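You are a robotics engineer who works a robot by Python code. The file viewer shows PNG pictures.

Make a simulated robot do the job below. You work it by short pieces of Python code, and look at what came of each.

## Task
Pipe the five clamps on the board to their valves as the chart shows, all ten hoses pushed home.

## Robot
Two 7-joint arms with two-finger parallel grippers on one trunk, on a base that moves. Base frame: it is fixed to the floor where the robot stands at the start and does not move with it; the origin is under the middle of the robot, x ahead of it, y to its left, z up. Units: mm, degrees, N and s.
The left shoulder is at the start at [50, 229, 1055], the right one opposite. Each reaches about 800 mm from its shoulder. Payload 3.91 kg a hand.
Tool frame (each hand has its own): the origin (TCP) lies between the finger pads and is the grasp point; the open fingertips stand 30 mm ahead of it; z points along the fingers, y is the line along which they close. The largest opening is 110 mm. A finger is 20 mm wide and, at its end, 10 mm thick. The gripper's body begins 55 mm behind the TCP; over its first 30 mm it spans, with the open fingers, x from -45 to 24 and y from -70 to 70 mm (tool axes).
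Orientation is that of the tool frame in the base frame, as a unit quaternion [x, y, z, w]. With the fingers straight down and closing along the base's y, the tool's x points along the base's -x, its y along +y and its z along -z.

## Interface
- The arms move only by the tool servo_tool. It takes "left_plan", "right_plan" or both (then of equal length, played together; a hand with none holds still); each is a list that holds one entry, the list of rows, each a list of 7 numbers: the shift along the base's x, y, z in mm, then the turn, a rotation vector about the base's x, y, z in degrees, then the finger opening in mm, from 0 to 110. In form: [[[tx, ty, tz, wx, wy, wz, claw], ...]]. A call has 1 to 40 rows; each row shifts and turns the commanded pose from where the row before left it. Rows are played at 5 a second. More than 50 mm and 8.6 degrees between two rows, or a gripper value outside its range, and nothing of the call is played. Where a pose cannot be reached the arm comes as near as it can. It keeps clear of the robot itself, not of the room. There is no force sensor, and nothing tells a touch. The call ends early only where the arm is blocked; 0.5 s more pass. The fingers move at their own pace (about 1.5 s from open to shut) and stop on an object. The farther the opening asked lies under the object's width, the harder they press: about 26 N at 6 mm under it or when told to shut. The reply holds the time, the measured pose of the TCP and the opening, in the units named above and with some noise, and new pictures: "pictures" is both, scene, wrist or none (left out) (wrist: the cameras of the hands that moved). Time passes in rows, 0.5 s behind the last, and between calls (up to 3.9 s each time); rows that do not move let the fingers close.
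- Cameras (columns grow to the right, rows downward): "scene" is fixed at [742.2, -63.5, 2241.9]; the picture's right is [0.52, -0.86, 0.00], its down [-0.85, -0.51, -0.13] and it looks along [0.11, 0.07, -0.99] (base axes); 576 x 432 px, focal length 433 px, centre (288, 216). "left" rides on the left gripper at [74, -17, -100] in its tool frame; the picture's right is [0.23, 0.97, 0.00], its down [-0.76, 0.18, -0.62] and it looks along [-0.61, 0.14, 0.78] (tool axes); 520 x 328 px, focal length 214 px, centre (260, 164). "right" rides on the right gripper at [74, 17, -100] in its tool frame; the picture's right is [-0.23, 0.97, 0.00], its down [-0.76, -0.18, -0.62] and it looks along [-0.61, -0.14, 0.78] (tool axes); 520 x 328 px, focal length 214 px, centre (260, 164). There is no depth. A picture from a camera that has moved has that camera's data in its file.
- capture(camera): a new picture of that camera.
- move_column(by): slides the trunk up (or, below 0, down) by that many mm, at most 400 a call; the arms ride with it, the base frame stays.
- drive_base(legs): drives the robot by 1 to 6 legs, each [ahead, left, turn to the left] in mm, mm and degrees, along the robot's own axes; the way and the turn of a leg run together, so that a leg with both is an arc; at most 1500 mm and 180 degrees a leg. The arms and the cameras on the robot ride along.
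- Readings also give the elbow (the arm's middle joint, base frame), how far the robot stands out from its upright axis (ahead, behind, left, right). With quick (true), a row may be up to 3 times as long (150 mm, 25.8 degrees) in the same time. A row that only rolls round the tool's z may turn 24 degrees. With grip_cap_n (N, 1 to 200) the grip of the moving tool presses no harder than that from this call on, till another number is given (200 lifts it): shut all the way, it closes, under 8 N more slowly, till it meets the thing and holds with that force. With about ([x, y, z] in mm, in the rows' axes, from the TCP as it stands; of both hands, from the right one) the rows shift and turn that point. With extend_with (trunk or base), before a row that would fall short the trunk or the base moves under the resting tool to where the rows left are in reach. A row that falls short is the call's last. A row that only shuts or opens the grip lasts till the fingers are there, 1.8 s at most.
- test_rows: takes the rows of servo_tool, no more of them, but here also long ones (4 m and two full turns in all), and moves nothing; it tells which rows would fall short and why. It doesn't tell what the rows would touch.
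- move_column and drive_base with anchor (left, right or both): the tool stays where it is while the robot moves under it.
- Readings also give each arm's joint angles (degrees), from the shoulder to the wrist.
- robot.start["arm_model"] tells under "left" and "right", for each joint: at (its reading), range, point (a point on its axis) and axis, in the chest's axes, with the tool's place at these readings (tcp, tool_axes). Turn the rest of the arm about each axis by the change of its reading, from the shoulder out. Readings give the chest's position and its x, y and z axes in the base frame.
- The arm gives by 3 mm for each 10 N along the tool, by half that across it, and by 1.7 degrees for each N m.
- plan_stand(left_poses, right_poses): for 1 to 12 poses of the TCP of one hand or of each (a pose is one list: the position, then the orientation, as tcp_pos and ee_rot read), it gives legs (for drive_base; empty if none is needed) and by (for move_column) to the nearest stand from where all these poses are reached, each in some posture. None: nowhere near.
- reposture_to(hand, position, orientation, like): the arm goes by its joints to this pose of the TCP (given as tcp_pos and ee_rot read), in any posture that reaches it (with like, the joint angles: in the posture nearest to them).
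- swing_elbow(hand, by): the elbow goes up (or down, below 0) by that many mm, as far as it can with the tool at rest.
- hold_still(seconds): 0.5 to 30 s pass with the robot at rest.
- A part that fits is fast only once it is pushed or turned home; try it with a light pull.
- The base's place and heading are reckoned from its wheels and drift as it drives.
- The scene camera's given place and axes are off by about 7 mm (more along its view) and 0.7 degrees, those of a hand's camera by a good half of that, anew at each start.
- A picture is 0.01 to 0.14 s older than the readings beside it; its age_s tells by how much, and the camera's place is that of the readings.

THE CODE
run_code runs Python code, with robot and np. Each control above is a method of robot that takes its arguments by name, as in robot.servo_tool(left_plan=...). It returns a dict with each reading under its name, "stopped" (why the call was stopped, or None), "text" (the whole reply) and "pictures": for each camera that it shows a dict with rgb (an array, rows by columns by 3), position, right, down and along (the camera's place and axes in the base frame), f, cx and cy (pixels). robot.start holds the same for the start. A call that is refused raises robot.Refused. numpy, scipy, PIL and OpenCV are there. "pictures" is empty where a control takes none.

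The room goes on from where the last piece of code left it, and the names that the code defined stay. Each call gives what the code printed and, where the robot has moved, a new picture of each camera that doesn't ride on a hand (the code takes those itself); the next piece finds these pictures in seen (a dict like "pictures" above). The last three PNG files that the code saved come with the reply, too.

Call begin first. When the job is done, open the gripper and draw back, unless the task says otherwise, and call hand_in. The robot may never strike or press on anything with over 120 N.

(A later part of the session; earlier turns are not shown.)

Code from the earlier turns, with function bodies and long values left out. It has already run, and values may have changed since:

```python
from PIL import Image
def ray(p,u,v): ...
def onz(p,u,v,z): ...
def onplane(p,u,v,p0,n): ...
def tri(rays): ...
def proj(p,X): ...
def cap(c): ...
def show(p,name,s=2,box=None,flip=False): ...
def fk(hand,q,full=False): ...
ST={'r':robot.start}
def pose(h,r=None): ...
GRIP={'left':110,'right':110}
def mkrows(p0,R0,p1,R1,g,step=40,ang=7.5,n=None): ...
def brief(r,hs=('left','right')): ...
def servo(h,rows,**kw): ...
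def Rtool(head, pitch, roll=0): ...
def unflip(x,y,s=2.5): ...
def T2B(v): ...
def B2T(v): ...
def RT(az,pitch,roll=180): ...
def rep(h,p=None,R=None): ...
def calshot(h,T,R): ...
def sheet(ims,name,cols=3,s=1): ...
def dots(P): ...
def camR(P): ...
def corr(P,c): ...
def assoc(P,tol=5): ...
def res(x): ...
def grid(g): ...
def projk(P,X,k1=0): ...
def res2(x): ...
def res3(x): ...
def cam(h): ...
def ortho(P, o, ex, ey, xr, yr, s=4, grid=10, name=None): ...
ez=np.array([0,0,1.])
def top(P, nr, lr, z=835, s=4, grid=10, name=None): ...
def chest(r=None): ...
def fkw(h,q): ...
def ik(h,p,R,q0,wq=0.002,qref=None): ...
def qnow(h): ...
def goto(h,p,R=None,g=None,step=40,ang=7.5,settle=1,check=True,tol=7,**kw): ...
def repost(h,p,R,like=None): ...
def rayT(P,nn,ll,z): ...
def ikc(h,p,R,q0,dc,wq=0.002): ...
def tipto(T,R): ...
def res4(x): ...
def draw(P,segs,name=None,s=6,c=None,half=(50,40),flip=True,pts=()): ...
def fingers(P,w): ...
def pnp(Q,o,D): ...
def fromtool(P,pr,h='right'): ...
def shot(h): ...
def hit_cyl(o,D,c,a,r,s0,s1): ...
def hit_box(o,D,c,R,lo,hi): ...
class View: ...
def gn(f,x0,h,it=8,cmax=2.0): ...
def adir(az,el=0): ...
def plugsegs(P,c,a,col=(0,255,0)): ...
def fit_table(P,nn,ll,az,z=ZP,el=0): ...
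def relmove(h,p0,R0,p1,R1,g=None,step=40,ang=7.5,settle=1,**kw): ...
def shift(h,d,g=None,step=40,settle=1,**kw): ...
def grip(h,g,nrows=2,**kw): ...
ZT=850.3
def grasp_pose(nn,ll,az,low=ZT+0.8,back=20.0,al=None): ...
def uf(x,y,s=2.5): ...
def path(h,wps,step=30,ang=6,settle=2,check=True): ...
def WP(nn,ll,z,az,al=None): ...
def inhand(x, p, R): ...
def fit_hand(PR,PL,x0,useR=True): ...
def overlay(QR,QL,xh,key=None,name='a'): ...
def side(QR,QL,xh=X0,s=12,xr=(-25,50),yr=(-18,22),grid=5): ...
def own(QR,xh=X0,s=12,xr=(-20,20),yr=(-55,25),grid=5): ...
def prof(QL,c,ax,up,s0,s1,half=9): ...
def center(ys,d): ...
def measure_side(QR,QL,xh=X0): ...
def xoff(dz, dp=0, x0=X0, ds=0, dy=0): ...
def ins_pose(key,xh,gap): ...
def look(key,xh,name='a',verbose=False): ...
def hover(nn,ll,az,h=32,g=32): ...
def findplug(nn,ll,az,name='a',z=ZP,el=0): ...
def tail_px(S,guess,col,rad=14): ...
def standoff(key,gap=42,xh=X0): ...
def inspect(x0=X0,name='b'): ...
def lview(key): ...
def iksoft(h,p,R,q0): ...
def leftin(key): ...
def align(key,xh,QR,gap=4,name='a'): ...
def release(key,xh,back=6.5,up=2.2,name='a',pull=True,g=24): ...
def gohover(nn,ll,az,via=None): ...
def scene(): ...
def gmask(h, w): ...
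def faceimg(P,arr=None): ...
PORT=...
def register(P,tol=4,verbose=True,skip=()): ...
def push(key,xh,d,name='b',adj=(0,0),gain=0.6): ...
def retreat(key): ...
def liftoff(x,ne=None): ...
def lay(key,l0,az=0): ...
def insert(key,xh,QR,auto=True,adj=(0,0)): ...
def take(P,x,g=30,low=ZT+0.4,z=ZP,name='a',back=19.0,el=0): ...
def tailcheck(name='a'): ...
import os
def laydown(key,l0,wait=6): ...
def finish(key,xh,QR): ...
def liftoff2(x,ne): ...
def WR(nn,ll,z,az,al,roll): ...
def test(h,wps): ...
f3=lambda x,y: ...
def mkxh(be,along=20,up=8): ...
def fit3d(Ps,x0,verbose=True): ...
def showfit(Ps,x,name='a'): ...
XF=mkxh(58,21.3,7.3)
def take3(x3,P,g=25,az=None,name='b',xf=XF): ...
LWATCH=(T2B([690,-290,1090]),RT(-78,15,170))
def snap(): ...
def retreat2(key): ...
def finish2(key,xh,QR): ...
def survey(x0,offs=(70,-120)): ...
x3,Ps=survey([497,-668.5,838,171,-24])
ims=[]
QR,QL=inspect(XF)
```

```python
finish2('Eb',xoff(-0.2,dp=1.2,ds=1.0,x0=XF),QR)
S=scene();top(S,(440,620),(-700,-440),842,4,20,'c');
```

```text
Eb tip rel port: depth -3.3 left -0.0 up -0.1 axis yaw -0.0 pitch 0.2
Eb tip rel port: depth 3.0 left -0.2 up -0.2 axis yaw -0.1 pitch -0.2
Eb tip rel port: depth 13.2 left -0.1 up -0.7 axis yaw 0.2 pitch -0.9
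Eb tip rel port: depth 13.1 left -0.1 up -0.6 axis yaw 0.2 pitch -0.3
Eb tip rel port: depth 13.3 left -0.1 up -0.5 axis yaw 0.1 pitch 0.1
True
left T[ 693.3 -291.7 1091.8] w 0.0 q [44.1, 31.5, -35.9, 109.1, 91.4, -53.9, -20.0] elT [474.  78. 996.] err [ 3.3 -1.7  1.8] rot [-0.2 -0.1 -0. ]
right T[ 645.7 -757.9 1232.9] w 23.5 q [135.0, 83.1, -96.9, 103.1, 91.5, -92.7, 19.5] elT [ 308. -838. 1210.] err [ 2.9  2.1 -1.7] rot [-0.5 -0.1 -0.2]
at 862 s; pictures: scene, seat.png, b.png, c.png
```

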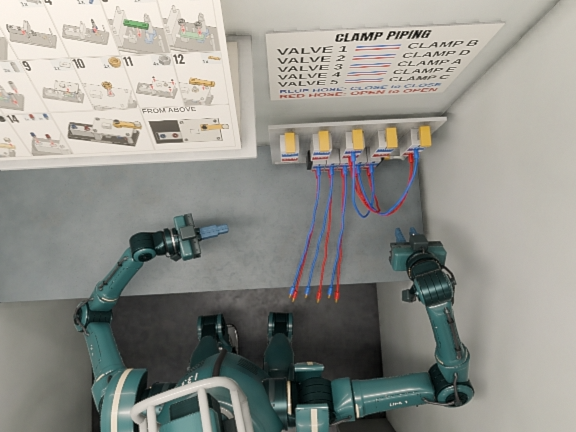

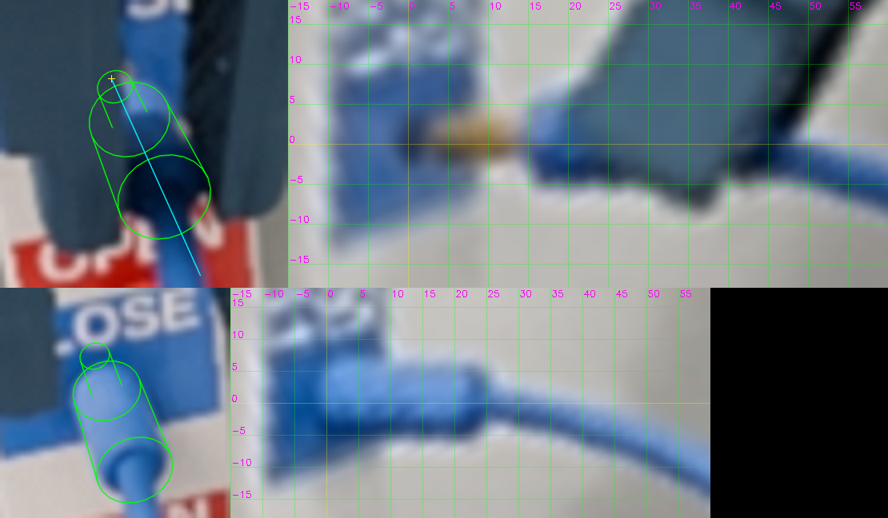

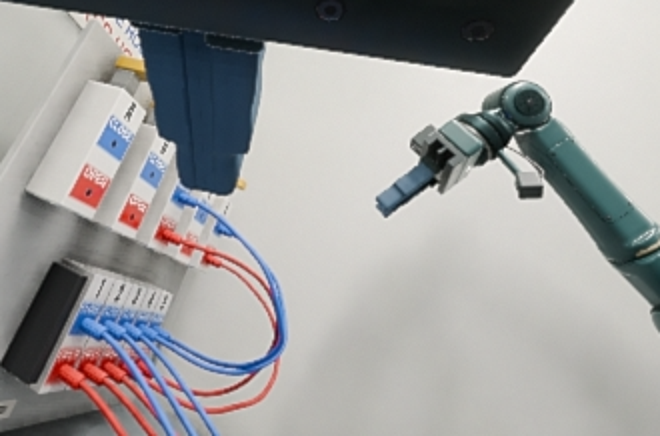

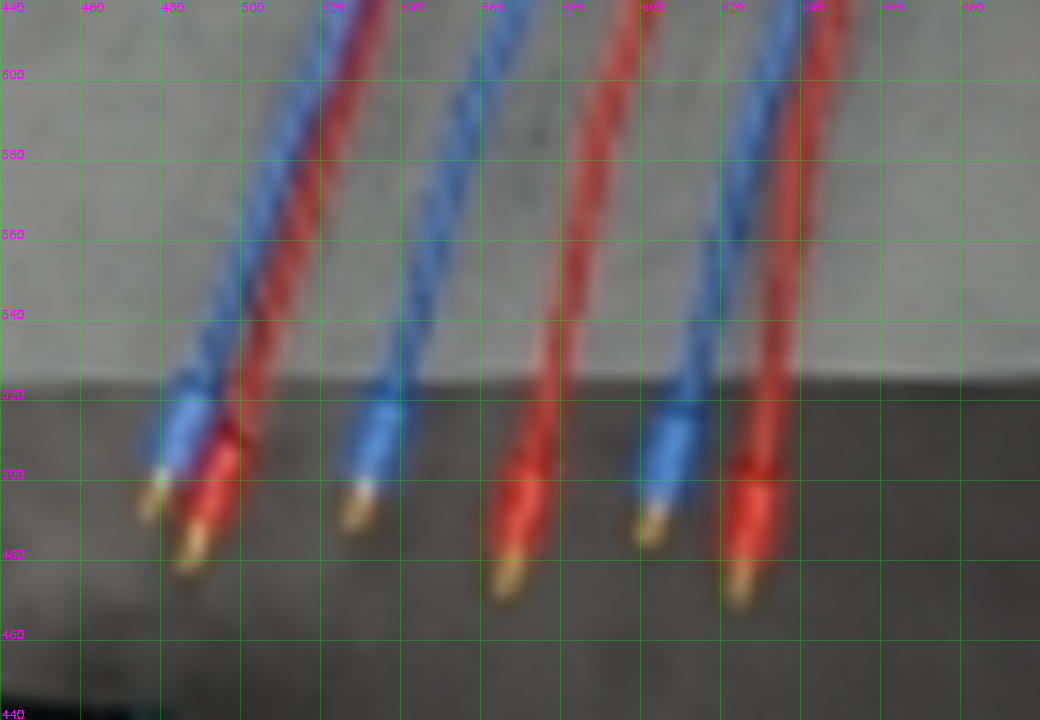

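```python
def godown(nn,ll,az):
    path('right',[WP(590,min(ll+50,-600),1110,60,62),WP(540,min(ll+20,-560),1000,120,75),WP(nn,ll,930,az-3,80),WP(nn,ll,880,az,82)],step=40,ang=8)
def survey(x0,offs=(70,-120),down=True):
    nn,ll=x0[0]+14,x0[1];az=min(x0[3],181);GRIP['right']=34
    if down: godown(nn,ll,az)
    else: path('right',[WP(nn,ll,885,az,82)],step=25)
    Ps=[shot('right')]
    lat=np.cross(ez,-adir(az))
    for o in offs: shift('right',lat*o,step=25,settle=2);Ps.append(shot('right'))
    x3=fit3d(Ps,x0);showfit(Ps,x3)
    return x3,Ps
GRIP['right']=16
godown(472,-627,175)
P=shot('right');top(P,(450,530),(-670,-580),831,5,10,'b')
path('right',[WP(471,-627,822,175,84)],step=10)
path('right',[WP(471,-664,822,178,84)],step=5)
path('right',[WP(471,-660,880,178,84)],step=15)
GRIP['right']=34
path('right',[WP(500,-655,885,178,82)],step=25)
ST['r']=robot.hold_still(seconds=0.5)
P=shot('right');top(P,(450,560),(-700,-560),838,5,10,'a');
```

```text
right T[ 472.5 -630.4  911.9] w 15.5 q [98.0, 87.5, -117.5, 136.2, 82.6, -81.4, -126.6] elT [ 299. -839. 1173.] err [-3.6 -3.1  2.2] rot [-0.2  0.1  0.1]
right T[ 476.4 -626.2  850.9] w 15.5 q [89.1, 82.4, -122.1, 132.2, 71.9, -69.6, -122.7] elT [ 324. -839. 1169.] err [ 2.3  1.1 -0.9] rot [-0.1  0.2 -0. ]
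right T[ 472.9 -663.2  853.2] w 15.5 q [89.3, 89.2, -120.8, 129.8, 73.1, -70.4, -134.9] elT [ 288. -842. 1168.] err [-1.3  0.9  1.4] rot [-0.  -0.2 -0.1]
right T[ 474.4 -660.   909. ] w 15.5 q [93.9, 93.7, -113.0, 134.8, 80.3, -81.0, -136.4] elT [ 264. -839. 1170.] err [ 0.3  0.1 -0.8] rot [-0.  -0.2 -0.1]
right T[ 503.5 -655.9  913.8] w 34.6 q [94.3, 86.3, -111.1, 128.6, 85.4, -82.6, -136.0] elT [ 305. -841. 1173.] err [-0.7 -0.7 -0.9] rot [ 0.1  0.2 -0.2]
at 875 s; pictures: scene, b.png, a.png
```

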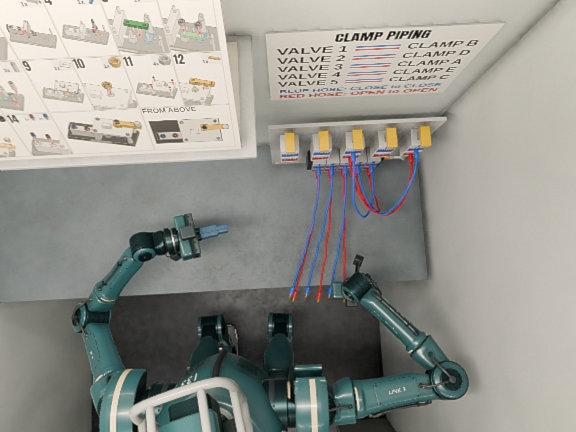

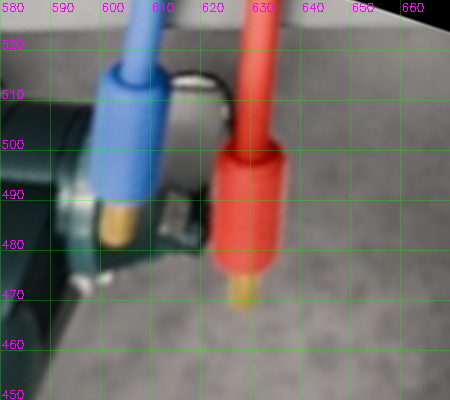

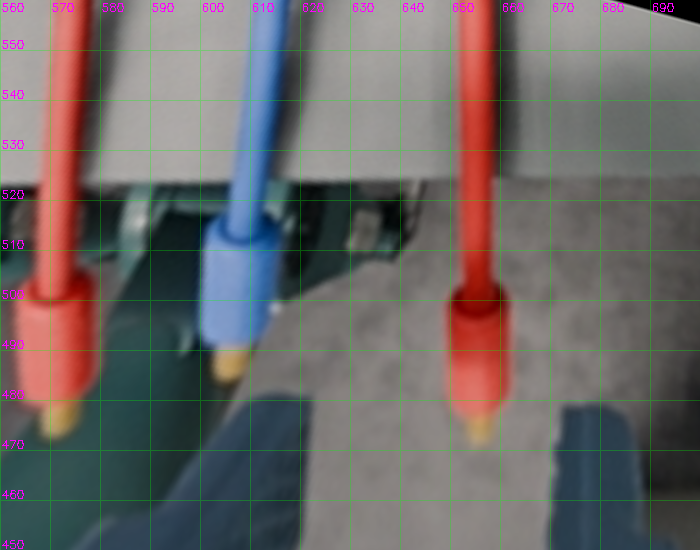

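```python
x3,Ps=survey([482,-656,837,180,-23],down=False);os.rename('a.png','fit.png');Image.open('fit.png').save('fit.png')
take3(x3,Ps[-1],g=24)
ims=[]
path('right',[WP(508,-656,960,178,76),WP(538,-650,1055,165,68)],step=18);ims.append(snap())
path('right',[WP(585,-615,1100,120,58),WP(625,-575,1120,75,55)],step=18,ang=6);ims.append(snap())
path('right',[WP(680,-530,1120,25,56),WP(740,-497,1100,0,58)],step=18,ang=6);ims.append(snap())
sheet(ims,'a',3,1.5)
```

```text
right T[ 500.2 -655.5  915.1] w 34.6 q [94.2, 87.0, -110.9, 129.5, 85.0, -83.0, -137.8] elT [ 303. -842. 1175.] err [-0.   0.5  0.4] rot [-0.1  0.1 -0. ]
fit3d [ 481.74 -654.8   838.68  177.76  -20.4 ] 0.41
refit [ 0.64 -0.38] 0.4
at grasp err [-0.18  0.36 -0.12]
width 11.9
right T[ 547.4 -652.  1082.1] w 11.9 q [106.8, 74.3, -94.6, 109.7, 116.4, -112.9, -124.8] elT [ 364. -826. 1208.] err [-1.4  0.9 -0.7] rot [-0.   0.1  0.3]
right T[ 621.2 -590.5 1144.5] w 11.9 q [117.3, 78.5, -97.1, 109.7, 125.4, -79.9, -41.4] elT [ 342. -834. 1211.] err [ 0.6  1.1 -0.1] rot [ 0.1 -0.2  0. ]
right T[ 721.9 -497.9 1125. ] w 11.8 q [118.8, 48.2, -104.5, 113.0, 81.1, -75.2, 65.9] elT [ 459. -750. 1282.] err [-2.2 -0.9 -0.4] rot [-0.1 -0.1 -0.2]
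at 893 s; pictures: scene, fit.png, b.png, a.png
```

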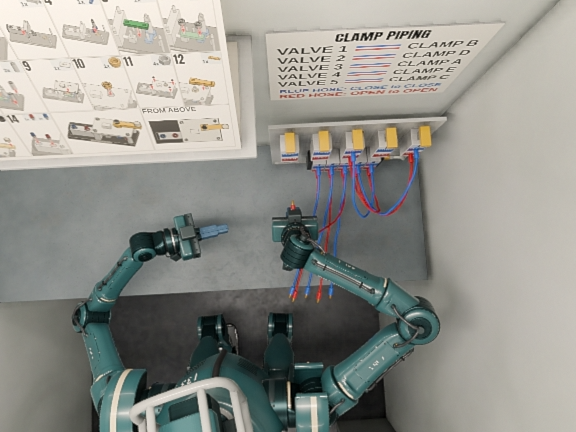

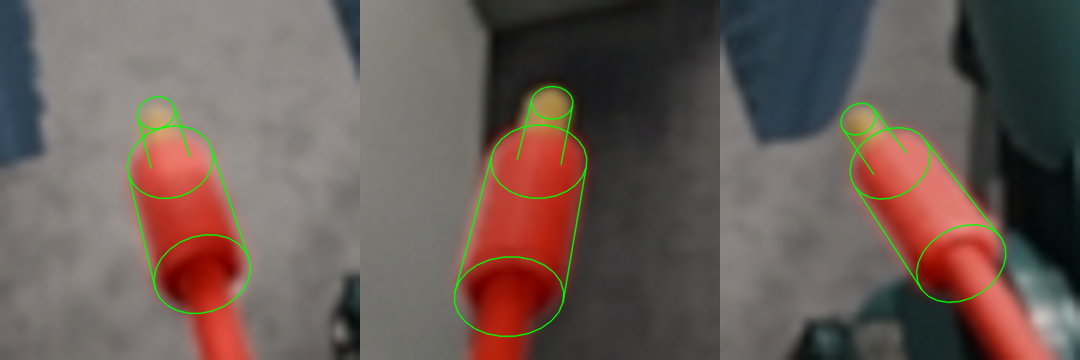

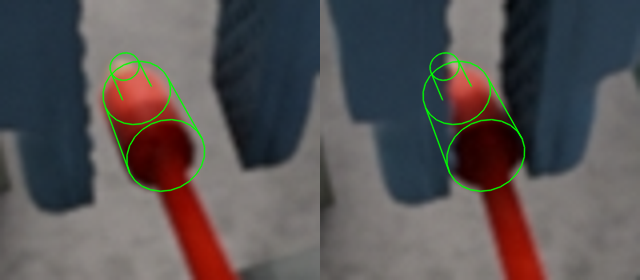

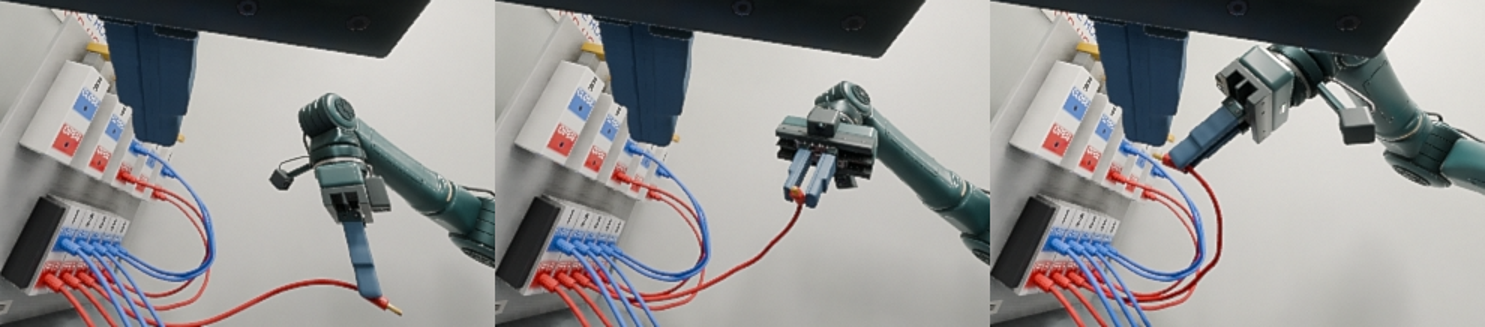

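```python
path('right',[standoff('Ar',42,XF)],step=15)
path('left',[lview('Ar')],step=40)
QR,QL=inspect(XF)
```

```text
right T[ 797.  -493.9 1097.3] w 11.8 q [113.0, 40.2, -106.4, 95.6, 80.8, -68.4, 57.2] elT [ 498. -718. 1268.] err [-0.2  0.7 -0. ] rot [-0.1  0.2 -0.1]
left T[ 784.7 -328.5 1135.7] w 0.0 q [68.3, 19.6, -45.3, 85.5, 83.0, -66.0, -10.2] elT [ 554.   12. 1080.] err [-0.3  0.2 -0.2] rot [0.1 0.  0.3]
reg left 3 [-0.39  0.3   0.03] [ 0.06 -0.01 -0.  ] med px 0.23
reg right 13 [0.   0.53 0.98] [0.08 0.15 0.04] med px 0.21
side (stem, hose): ((0.3000000000000309, 10.200000000000001), (-4.199999999999953, 4.4))
at 899 s; pictures: scene, b.png
```

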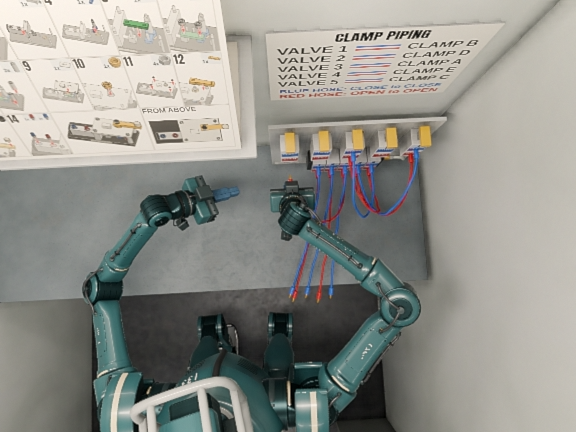

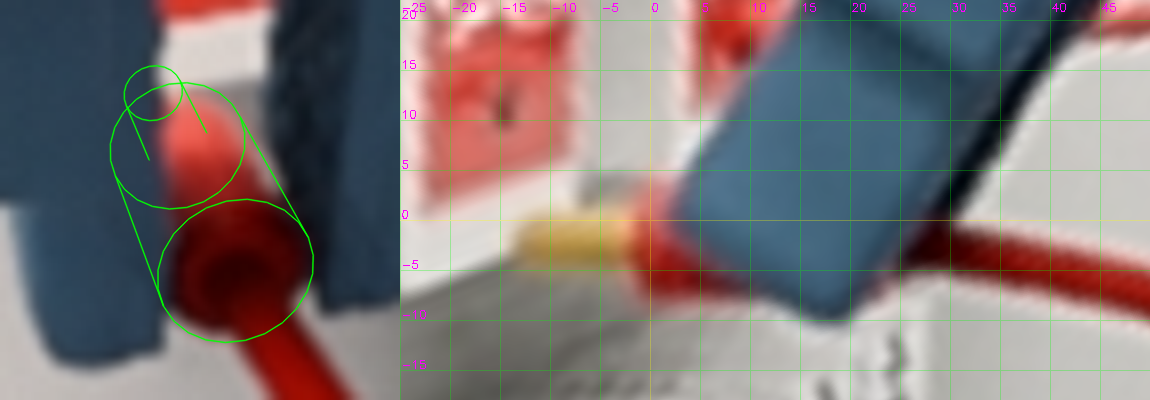

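```python
finish2('Ar',xoff(-1.6,ds=-0.7,x0=XF),QR)
S=scene();top(S,(440,620),(-700,-440),842,3,20,'c');
```

```text
few patches left
Ar tip rel port: depth -4.1 left 0.4 up -0.6 axis yaw -0.1 pitch -0.3
few patches left
Ar tip rel port: depth 2.8 left 0.3 up -0.3 axis yaw -0.0 pitch -0.6
few patches left
Ar tip rel port: depth 12.1 left 0.4 up -0.7 axis yaw -0.2 pitch -1.3
few patches left
Ar tip rel port: depth 12.1 left 0.3 up -0.7 axis yaw -0.2 pitch -0.7
Ar tip rel port: depth 12.2 left 0.3 up -0.7 axis yaw -0.1 pitch -0.4
True
left T[ 689.  -291.9 1089.1] w 0.0 q [43.4, 31.7, -36.0, 109.9, 90.8, -54.1, -19.7] elT [467.  75. 990.] err [-1.  -1.9 -0.9] rot [ 0.4  0.1 -0.1]
right T[ 643.4 -492.8 1236.8] w 24.5 q [134.0, 51.1, -95.8, 118.8, 95.6, -88.1, 67.1] elT [ 419. -764. 1325.] err [0.6 0.9 2.2] rot [ 0.  -0.  -0.2]
at 913 s; pictures: scene, seat.png, b.png, c.png
```

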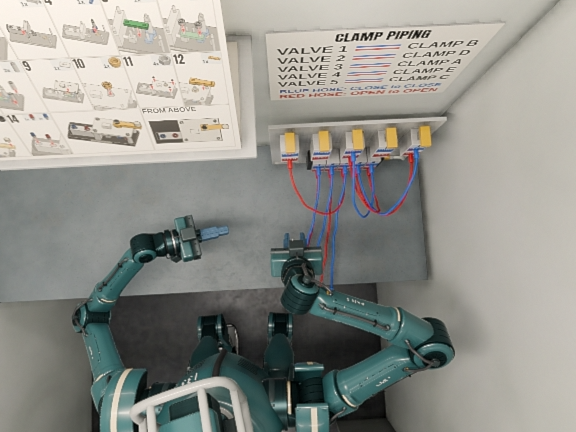

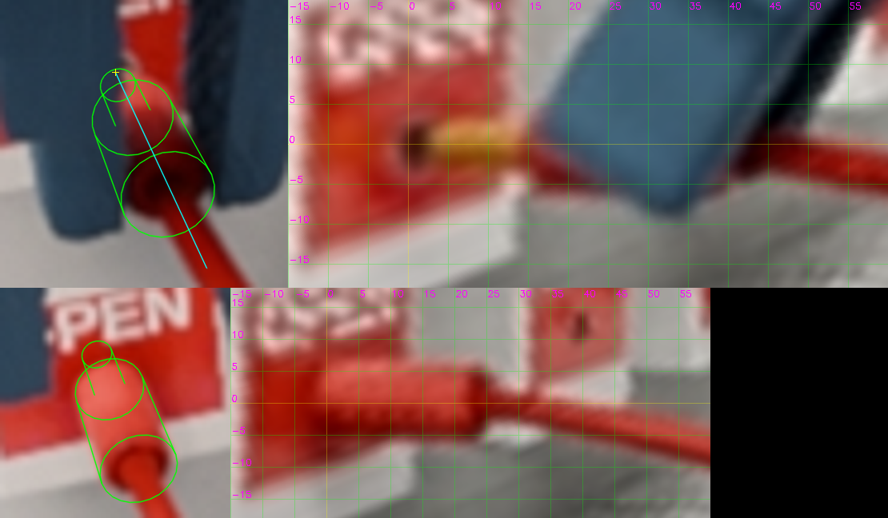

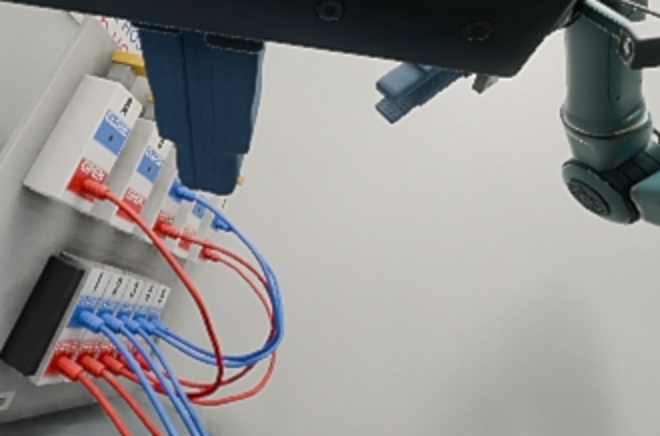

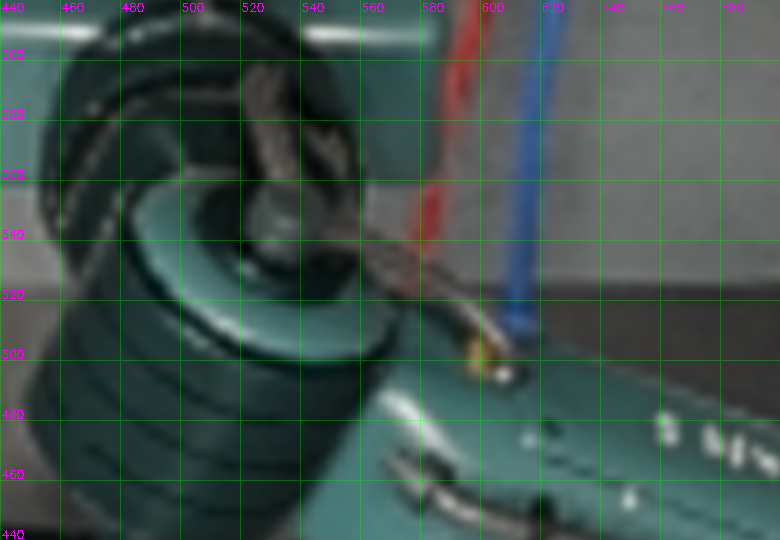

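```python
x3,Ps=survey([496.5,-609,840,174,-23]);os.rename('a.png','fit.png');Image.open('fit.png').save('fit.png')
assert abs(x3[0]-496.5)<5 and abs(x3[1]+609)<6 and abs(x3[4]+23)<7
take3(x3,Ps[-1],g=24)
ims=[]
path('right',[WP(517,-612,960,174,76),WP(535,-612,1070,160,68)],step=18);ims.append(snap())
path('right',[WP(585,-590,1120,120,58),WP(630,-560,1150,75,55)],step=18,ang=6);ims.append(snap())
path('right',[WP(690,-520,1155,25,56),WP(750,-497,1145,0,58)],step=18,ang=6);ims.append(snap())
sheet(ims,'a',3,1.5)
```

```text
right T[ 513.8 -611.4  909.8] w 34.5 q [91.6, 77.8, -110.3, 129.3, 85.1, -79.7, -123.2] elT [ 351. -830. 1179.] err [-0.9 -2.   0.1] rot [-0.1 -0.1  0.2]
fit3d [ 497.73 -612.94  842.46  175.83  -19.77] 0.38
refit [-0.32  0.34] 0.42
at grasp err [-0.75 -0.73 -0.12]
width 11.5
right T[ 545.6 -616.3 1098.2] w 11.5 q [106.6, 71.3, -91.3, 112.2, 121.1, -110.7, -112.6] elT [ 378. -817. 1212.] err [-0.  -0.4  0.4] rot [ 0.1 -0.1 -0.3]
right T[ 626.6 -577.5 1175.3] w 11.4 q [113.9, 74.8, -89.8, 107.9, 125.2, -82.3, -37.7] elT [ 358. -828. 1222.] err [ 1.  -0.9  0.7] rot [-0.2 -0.2  0.1]
right T[ 733.3 -497.5 1169.7] w 11.4 q [120.9, 46.4, -99.7, 106.6, 86.1, -79.6, 60.2] elT [ 465. -748. 1289.] err [-0.8 -0.5 -0.7] rot [ 0.1 -0.4 -0. ]
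at 936 s; pictures: scene, fit.png, b.png, a.png
```

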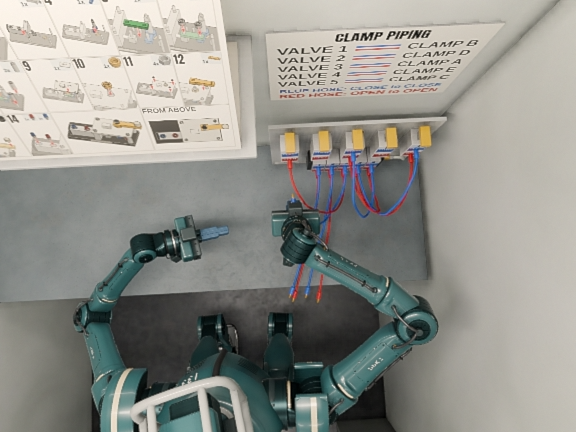

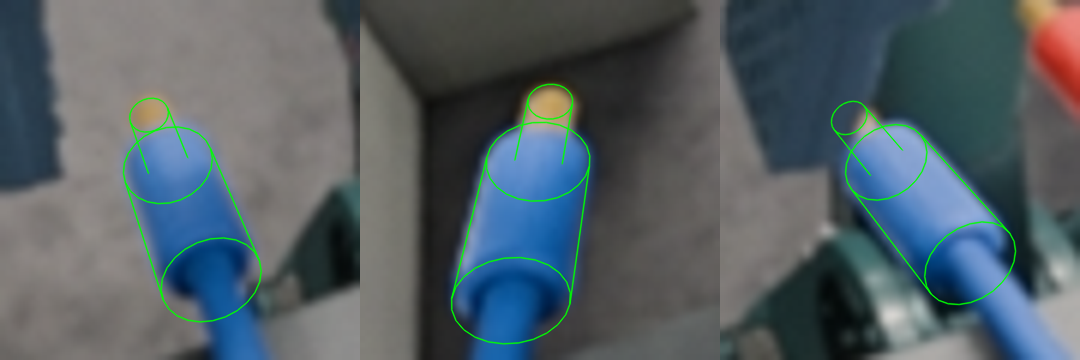

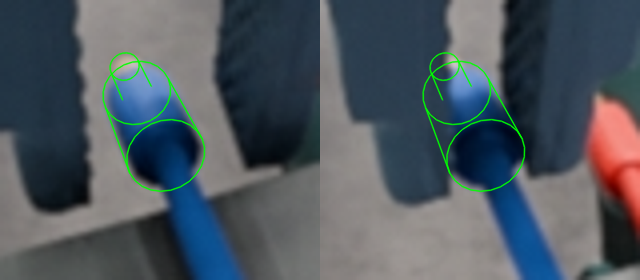

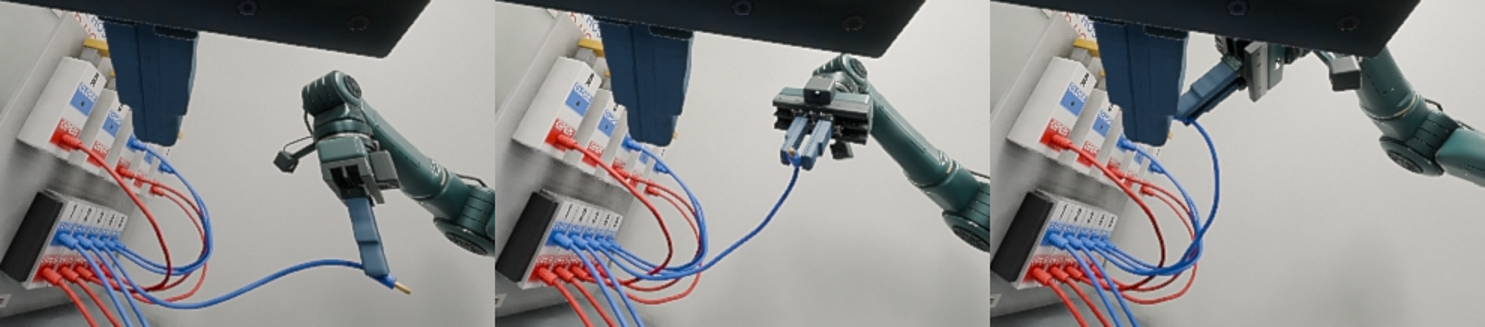

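```python
path('right',[standoff('Ab',42,XF)],step=15)
path('left',[lview('Ab')],step=40)
QR,QL=inspect(XF)
```

```text
right T[ 798.  -493.4 1143. ] w 11.4 q [115.2, 39.6, -101.7, 92.7, 84.4, -73.8, 53.4] elT [ 496. -717. 1276.] err [ 0.8  1.2 -2.3] rot [0.1 0.1 0.1]
left T[ 785.8 -327.8 1183.3] w 0.0 q [73.7, 18.0, -43.5, 82.6, 84.7, -69.5, -8.6] elT [ 565.    6. 1106.] err [ 0.8  0.9 -0.6] rot [-0.3 -0.  -0. ]
few patches left
reg right 21 [0.   0.79 0.73] [-0.02  0.22 -0.08] med px 0.23
side (stem, hose): ((-0.4999999999999666, 4.2), (1.6000000000000256, 3.6))
at 940 s; pictures: scene, b.png
```

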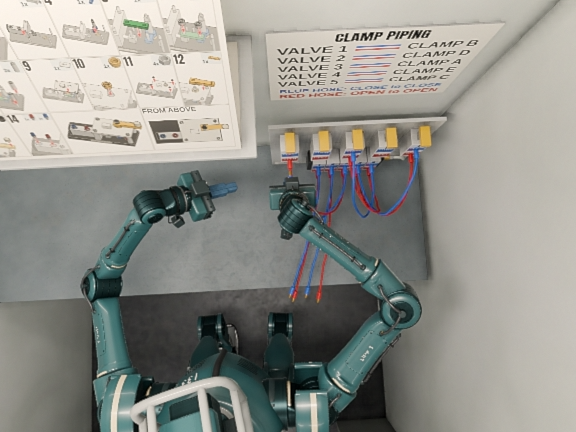

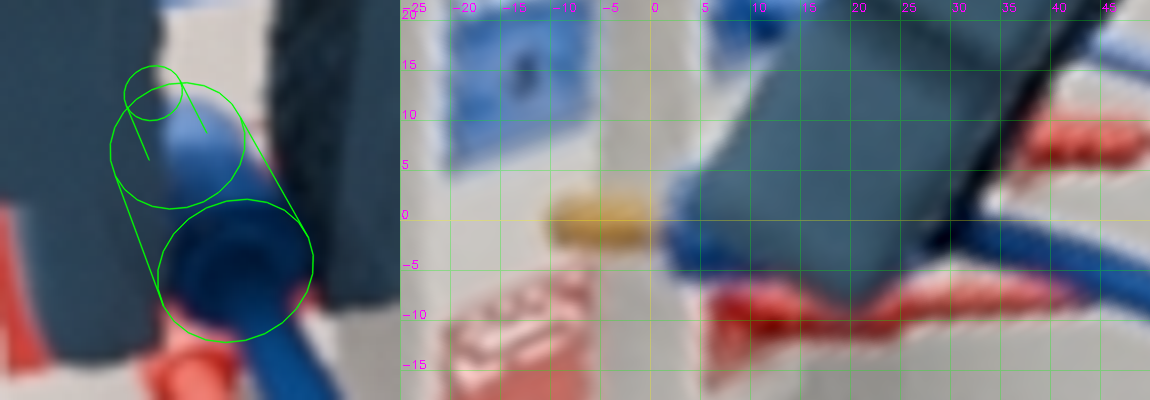

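```python
finish2('Ab',xoff(-1.0,dp=0.5,ds=-1.5,x0=XF),QR)
```

```text
few patches left
Ab tip rel port: depth -2.8 left 0.6 up 0.1 axis yaw 0.0 pitch 0.0
few patches left
Ab tip rel port: depth 2.5 left -0.2 up 0.2 axis yaw 0.1 pitch -0.1
Ab tip rel port: depth 12.0 left 0.2 up 0.1 axis yaw 0.1 pitch -0.7
Ab tip rel port: depth 12.2 left 0.0 up 0.0 axis yaw 0.1 pitch -0.2
Ab tip rel port: depth 12.0 left 0.2 up 0.1 axis yaw 0.3 pitch 0.2
True
left T[ 688.7 -290.2 1091.2] w 0.0 q [43.2, 31.6, -35.1, 110.3, 90.8, -54.2, -19.5] elT [470.  79. 987.] err [-1.3 -0.2  1.2] rot [-0.2 -0.1 -0. ]
right T[ 641.7 -498.  1232.3] w 23.3 q [131.3, 51.7, -92.8, 119.5, 94.4, -90.1, 67.3] elT [ 423. -762. 1310.] err [-1.1 -4.4 -2.3] rot [-0.2 -0.2 -0.3]
at 953 s; pictures: scene, seat.png, b.png
```

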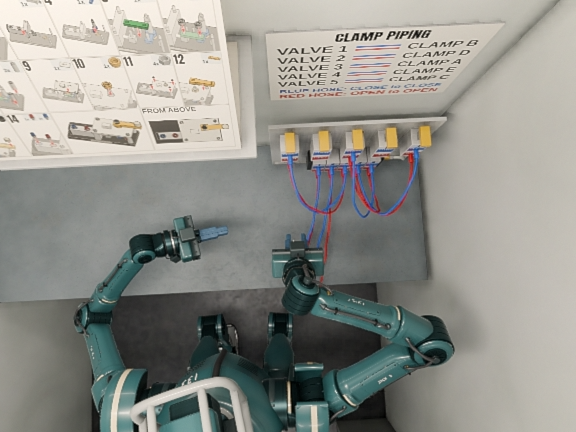

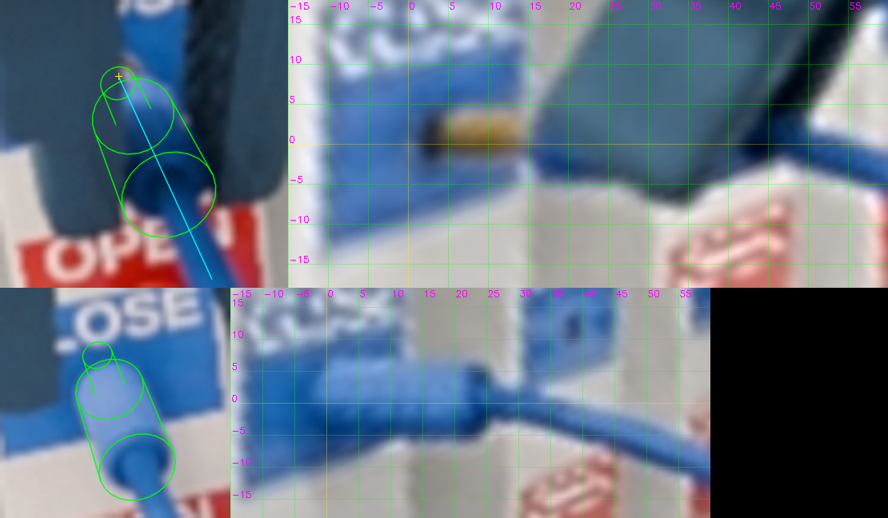

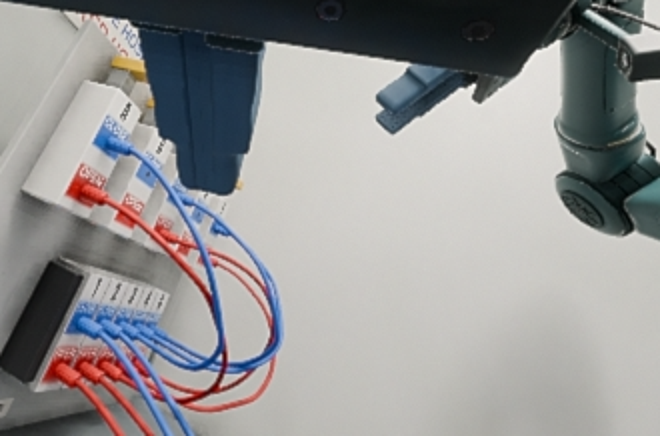

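```python
x3,Ps=survey([484,-570,838,172,-22]);os.rename('a.png','fit.png');Image.open('fit.png').save('fit.png')
assert abs(x3[0]-484)<5 and abs(x3[1]+570)<8 and abs(x3[4]+22)<7
take3(x3,Ps[-1],g=24)
ims=[]
path('right',[WP(508,-580,950,172,76),WP(545,-590,1030,160,68)],step=18);ims.append(snap())
path('right',[WP(590,-600,1070,120,58),WP(630,-630,1090,75,55)],step=18,ang=6);ims.append(snap())
path('right',[WP(680,-710,1100,25,56),WP(740,-746,1105,0,58)],step=15,ang=6);ims.append(snap())
sheet(ims,'a',3,1.5)
```

```text
right T[ 505.2 -566.4  912.4] w 33.6 q [92.7, 71.6, -110.6, 133.7, 85.6, -79.1, -110.7] elT [ 383. -823. 1173.] err [3.1 4.2 2.7] rot [ 0.  -0.1  0.1]
fit3d [ 485.34 -572.07  840.81  168.78  -19.41] 0.43
refit [0.08 0.01] 0.31
at grasp err [ 1.01  0.25 -0.65]
width 11.6
right T[ 554.5 -594.5 1058.3] w 11.6 q [106.4, 68.6, -98.5, 114.0, 118.1, -102.6, -112.4] elT [ 394. -813. 1212.] err [-1.  -0.6  0.5] rot [-0.1 -0.4 -0. ]
right T[ 625.  -646.2 1115.8] w 11.6 q [113.7, 83.4, -98.3, 104.3, 124.6, -82.2, -52.5] elT [ 318. -840. 1190.] err [-0.5  0.5  1.2] rot [ 0.4 -0.4 -0.1]
right T[ 724.1 -747.1 1129.6] w 11.5 q [114.2, 77.3, -97.8, 97.8, 86.6, -75.0, 20.8] elT [ 348. -831. 1210.] err [-0.  -1.1 -0.8] rot [ 0.2  0.3 -0. ]
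at 975 s; pictures: scene, fit.png, b.png, a.png
```

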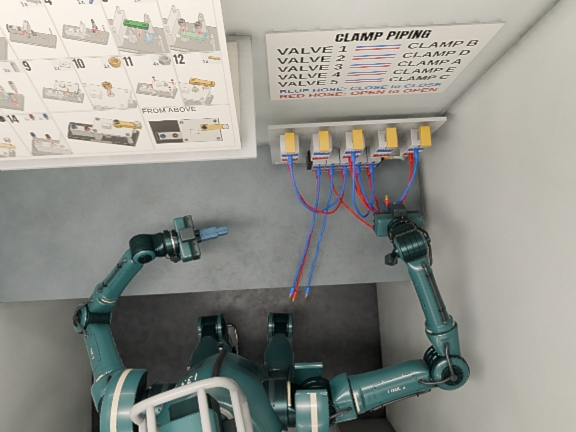

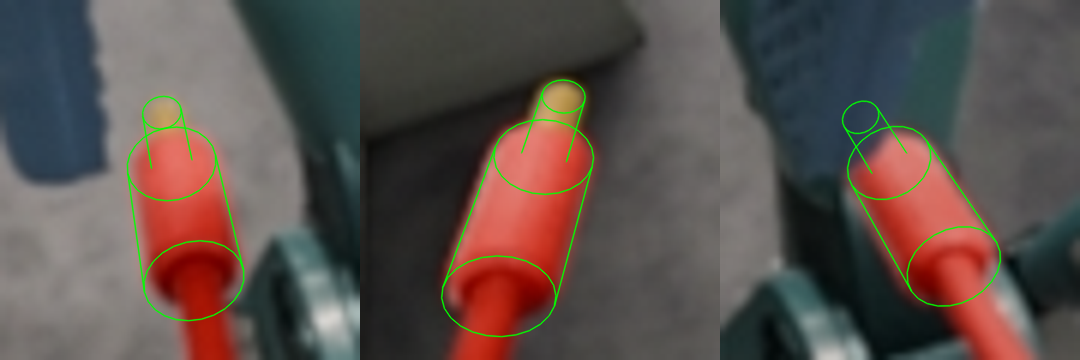

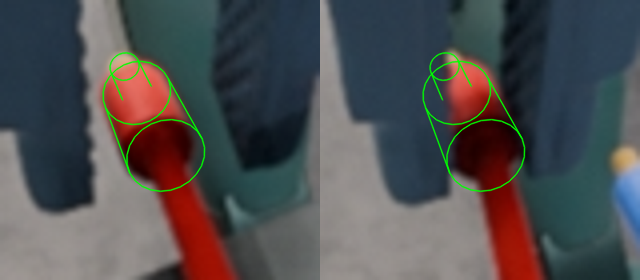

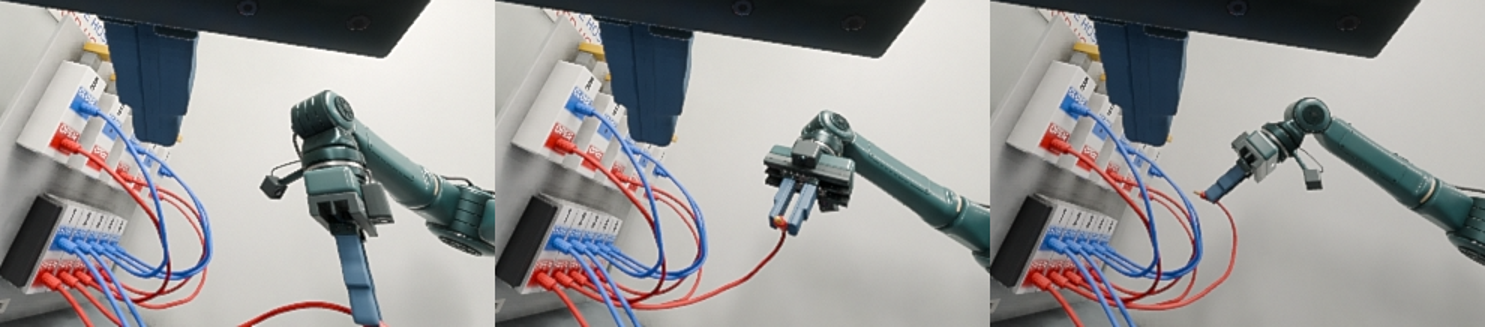

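```python
def lview(key):
    T=B2T(PORT[key]);ll=max(T[1]+165,-560)
    return T2B([785,ll,1178 if key[1]=='r' else 1195]),RT(-72,31,170)
def leftin2(key):
    p,R=lview(key);T=B2T(p)
    path('left',[(T2B([720,-320,T[2]]),R),(p,R)],step=40)
def retreat2(key):
    T=B2T(PORT[key]);p,R=lview(key);Tl=B2T(p)
    path('left',[(T2B([720,-320,Tl[2]]),R),LWATCH],step=45)
    path('right',[WP(800,T[1],1200,0),WP(660,max(T[1],-760),1210,0,55)],step=30,settle=0)
path('right',[WP(790,-746,1095,0,58),standoff('Dr',42,XF)],step=12)
leftin2('Dr')
QR,QL=inspect(XF);show(QL,'a',2,flip=True)
```

```text
right T[ 799.7 -745.7 1097.2] w 11.5 q [108.2, 65.1, -100.8, 81.3, 88.0, -66.2, 16.1] elT [ 409. -805. 1219.] err [-0.1  0.8 -0.1] rot [-0.1  0.1  0. ]
left T[ 783.4 -559.7 1175.2] w 0.0 q [84.3, -17.7, -51.1, 46.8, 72.5, -57.2, -8.2] elT [ 560. -186. 1162.] err [-1.6  0.3 -2.8] rot [ 0.2 -0.3  0. ]
reg left 20 [1.12 0.2  0.56] [ 0.02  0.1  -0.01] med px 0.13
reg right 17 [ 0.27  0.53 -0.29] [ 0.08  0.2  -0.1 ] med px 0.12
side (stem, hose): ((1.400000000000027, 8.4), (-3.0999999999999575, 5.0))
at 980 s; pictures: scene, b.png, a.png
```

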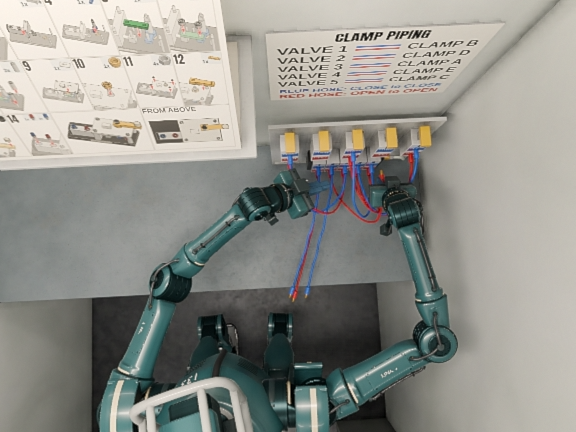

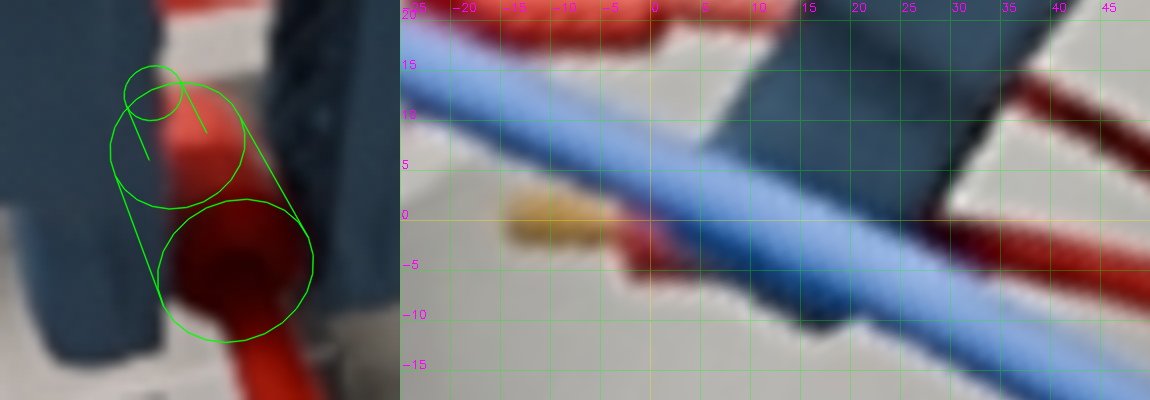

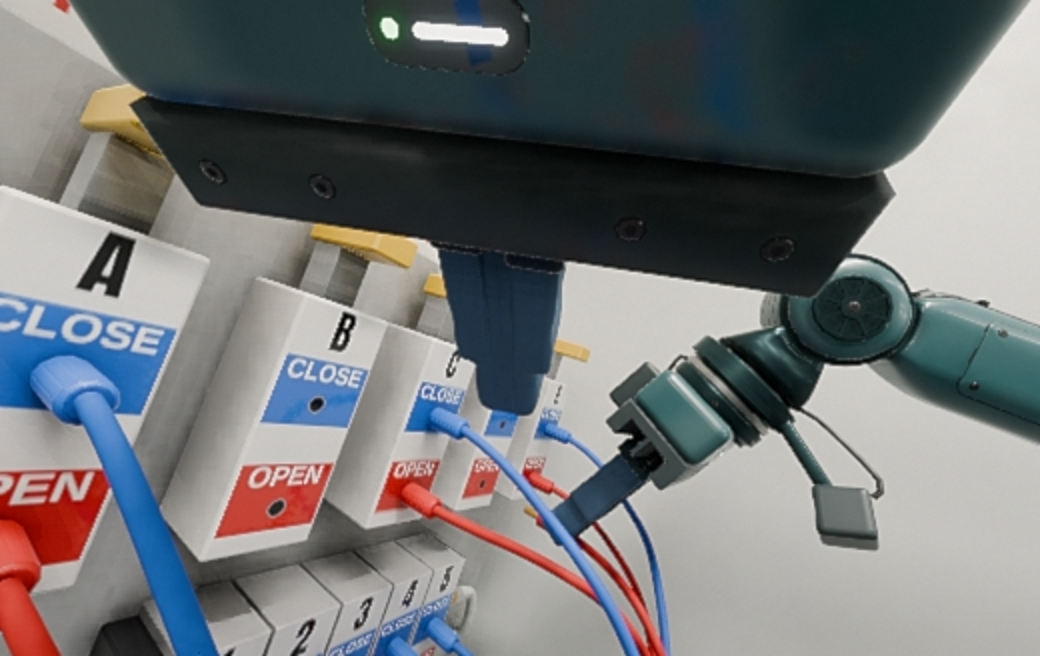

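```python
finish2('Dr',xoff(-0.3,dp=1.2,ds=0.5,x0=XF),QR)
```

```text
Dr tip rel port: depth -3.9 left 0.3 up -0.7 axis yaw -0.1 pitch 0.2
Dr tip rel port: depth 3.2 left 0.0 up -0.3 axis yaw -0.0 pitch 0.1
Dr tip rel port: depth 13.1 left 0.0 up -0.5 axis yaw -0.0 pitch -0.7
Dr tip rel port: depth 13.1 left 0.0 up -0.3 axis yaw -0.0 pitch 0.0
Dr tip rel port: depth 13.1 left 0.0 up -0.3 axis yaw -0.0 pitch 0.2
True
left T[ 691.7 -287.3 1089.6] w 0.0 q [43.1, 31.5, -34.7, 109.5, 91.4, -54.6, -20.3] elT [471.  79. 990.] err [ 1.7  2.7 -0.4] rot [-0.3  0.   0. ]
right T[ 641.2 -746.9 1233.5] w 23.3 q [131.8, 83.1, -93.1, 105.1, 91.9, -93.4, 21.7] elT [ 309. -837. 1210.] err [-1.6 -1.2 -1.1] rot [-0.1  0.2 -0.1]
at 994 s; pictures: scene, seat.png, b.png
```

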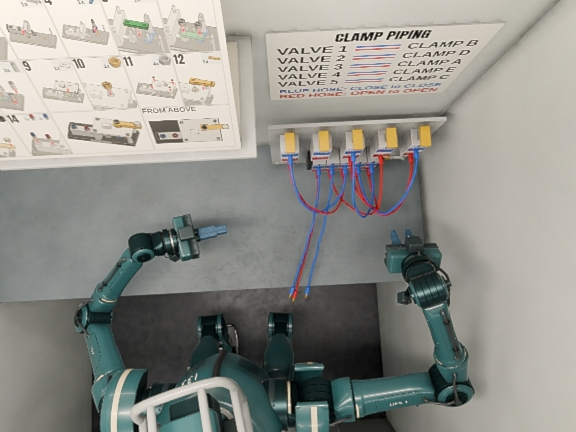

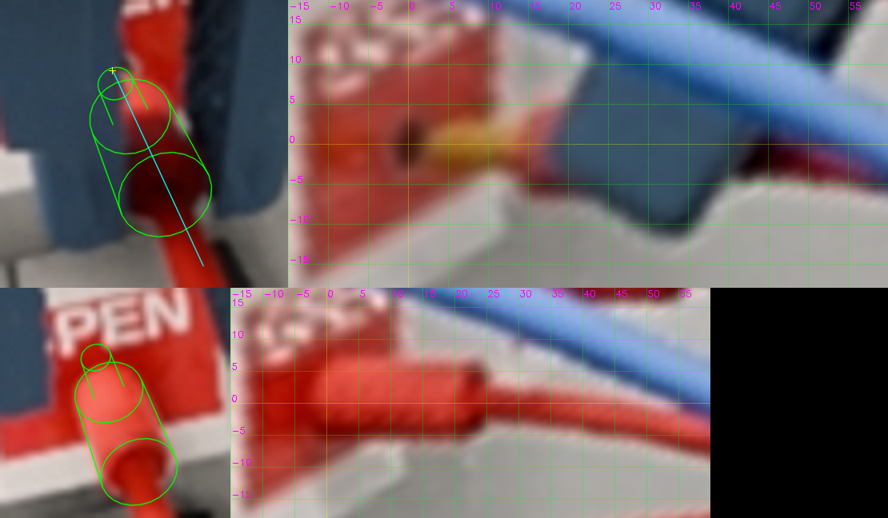

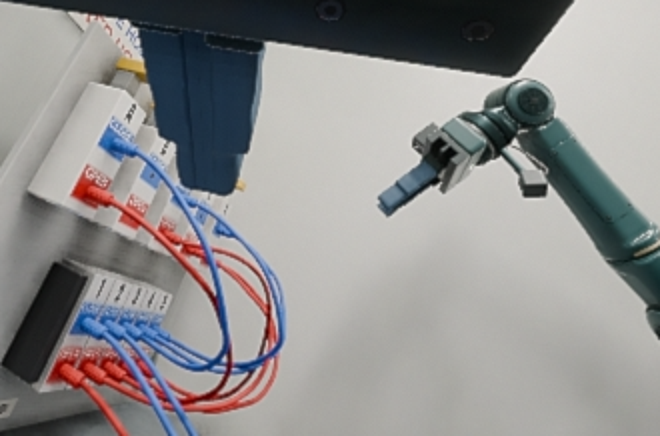

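```python
x3,Ps=survey([501,-534,843,167,-20]);os.rename('a.png','fit.png');Image.open('fit.png').save('fit.png')
top(Ps[0],(480,560),(-580,-460),ZT,6,10,'a');
```

```text
right T[ 517.6 -534.   912.1] w 34.5 q [100.5, 62.1, -118.8, 131.6, 88.8, -73.6, -100.3] elT [ 423. -800. 1196.] err [-1.5  0.9  2.4] rot [-0.2  0.2  0.1]
fit3d [ 503.14 -535.18  845.69  164.67  -18.12] 0.45
at 1002 s; pictures: scene, fit.png, a.png
```

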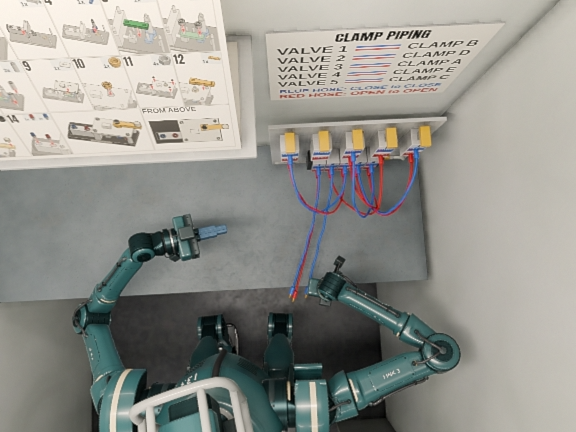

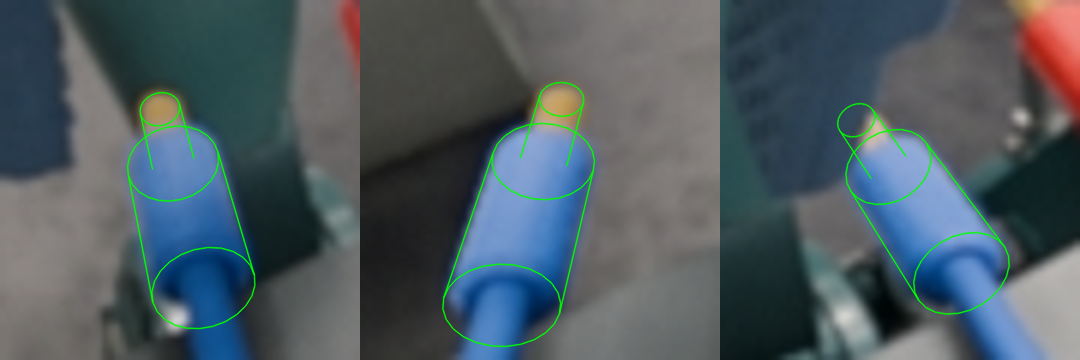

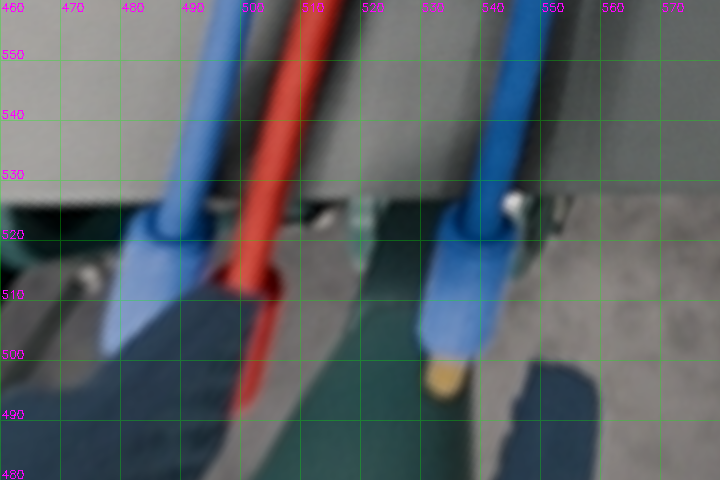

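```python
GRIP['right']=16
path('right',[WP(491,-533,885,172,84),WP(491,-533,830,172,84)],step=14)
path('right',[WP(486,-606,828,178,84)],step=6)
path('right',[WP(486,-602,880,178,84)],step=15)
GRIP['right']=34
path('right',[WP(510,-598,885,178,82)],step=25)
ST['r']=robot.hold_still(seconds=0.5)
P=shot('right');top(P,(460,560),(-650,-470),841,5,10,'a');
```

```text
right T[ 493.8 -532.8  862.4] w 15.7 q [92.3, 61.6, -122.5, 134.0, 75.0, -68.6, -98.5] elT [ 429. -796. 1175.] err [-0.3  0.6  2.6] rot [ 0.1 -0.  -0. ]
right T[ 490.1 -604.3  856.2] w 15.7 q [93.6, 77.4, -123.7, 132.3, 74.8, -70.8, -121.5] elT [ 351. -829. 1167.] err [ 0.9  1.8 -1.6] rot [-0.   0.2 -0.1]
right T[ 487.4 -604.8  910.8] w 15.7 q [99.5, 81.3, -117.7, 136.9, 82.6, -79.8, -122.7] elT [ 326. -837. 1174.] err [-1.7 -2.7  1. ] rot [-0.   0.2 -0.1]
right T[ 514.4 -597.6  915.2] w 34.7 q [99.5, 75.4, -115.7, 131.4, 87.2, -80.1, -123.2] elT [ 362. -829. 1178.] err [0.2 0.5 0.5] rot [ 0.  -0.6 -0.1]
at 1010 s; pictures: scene, a.png
```

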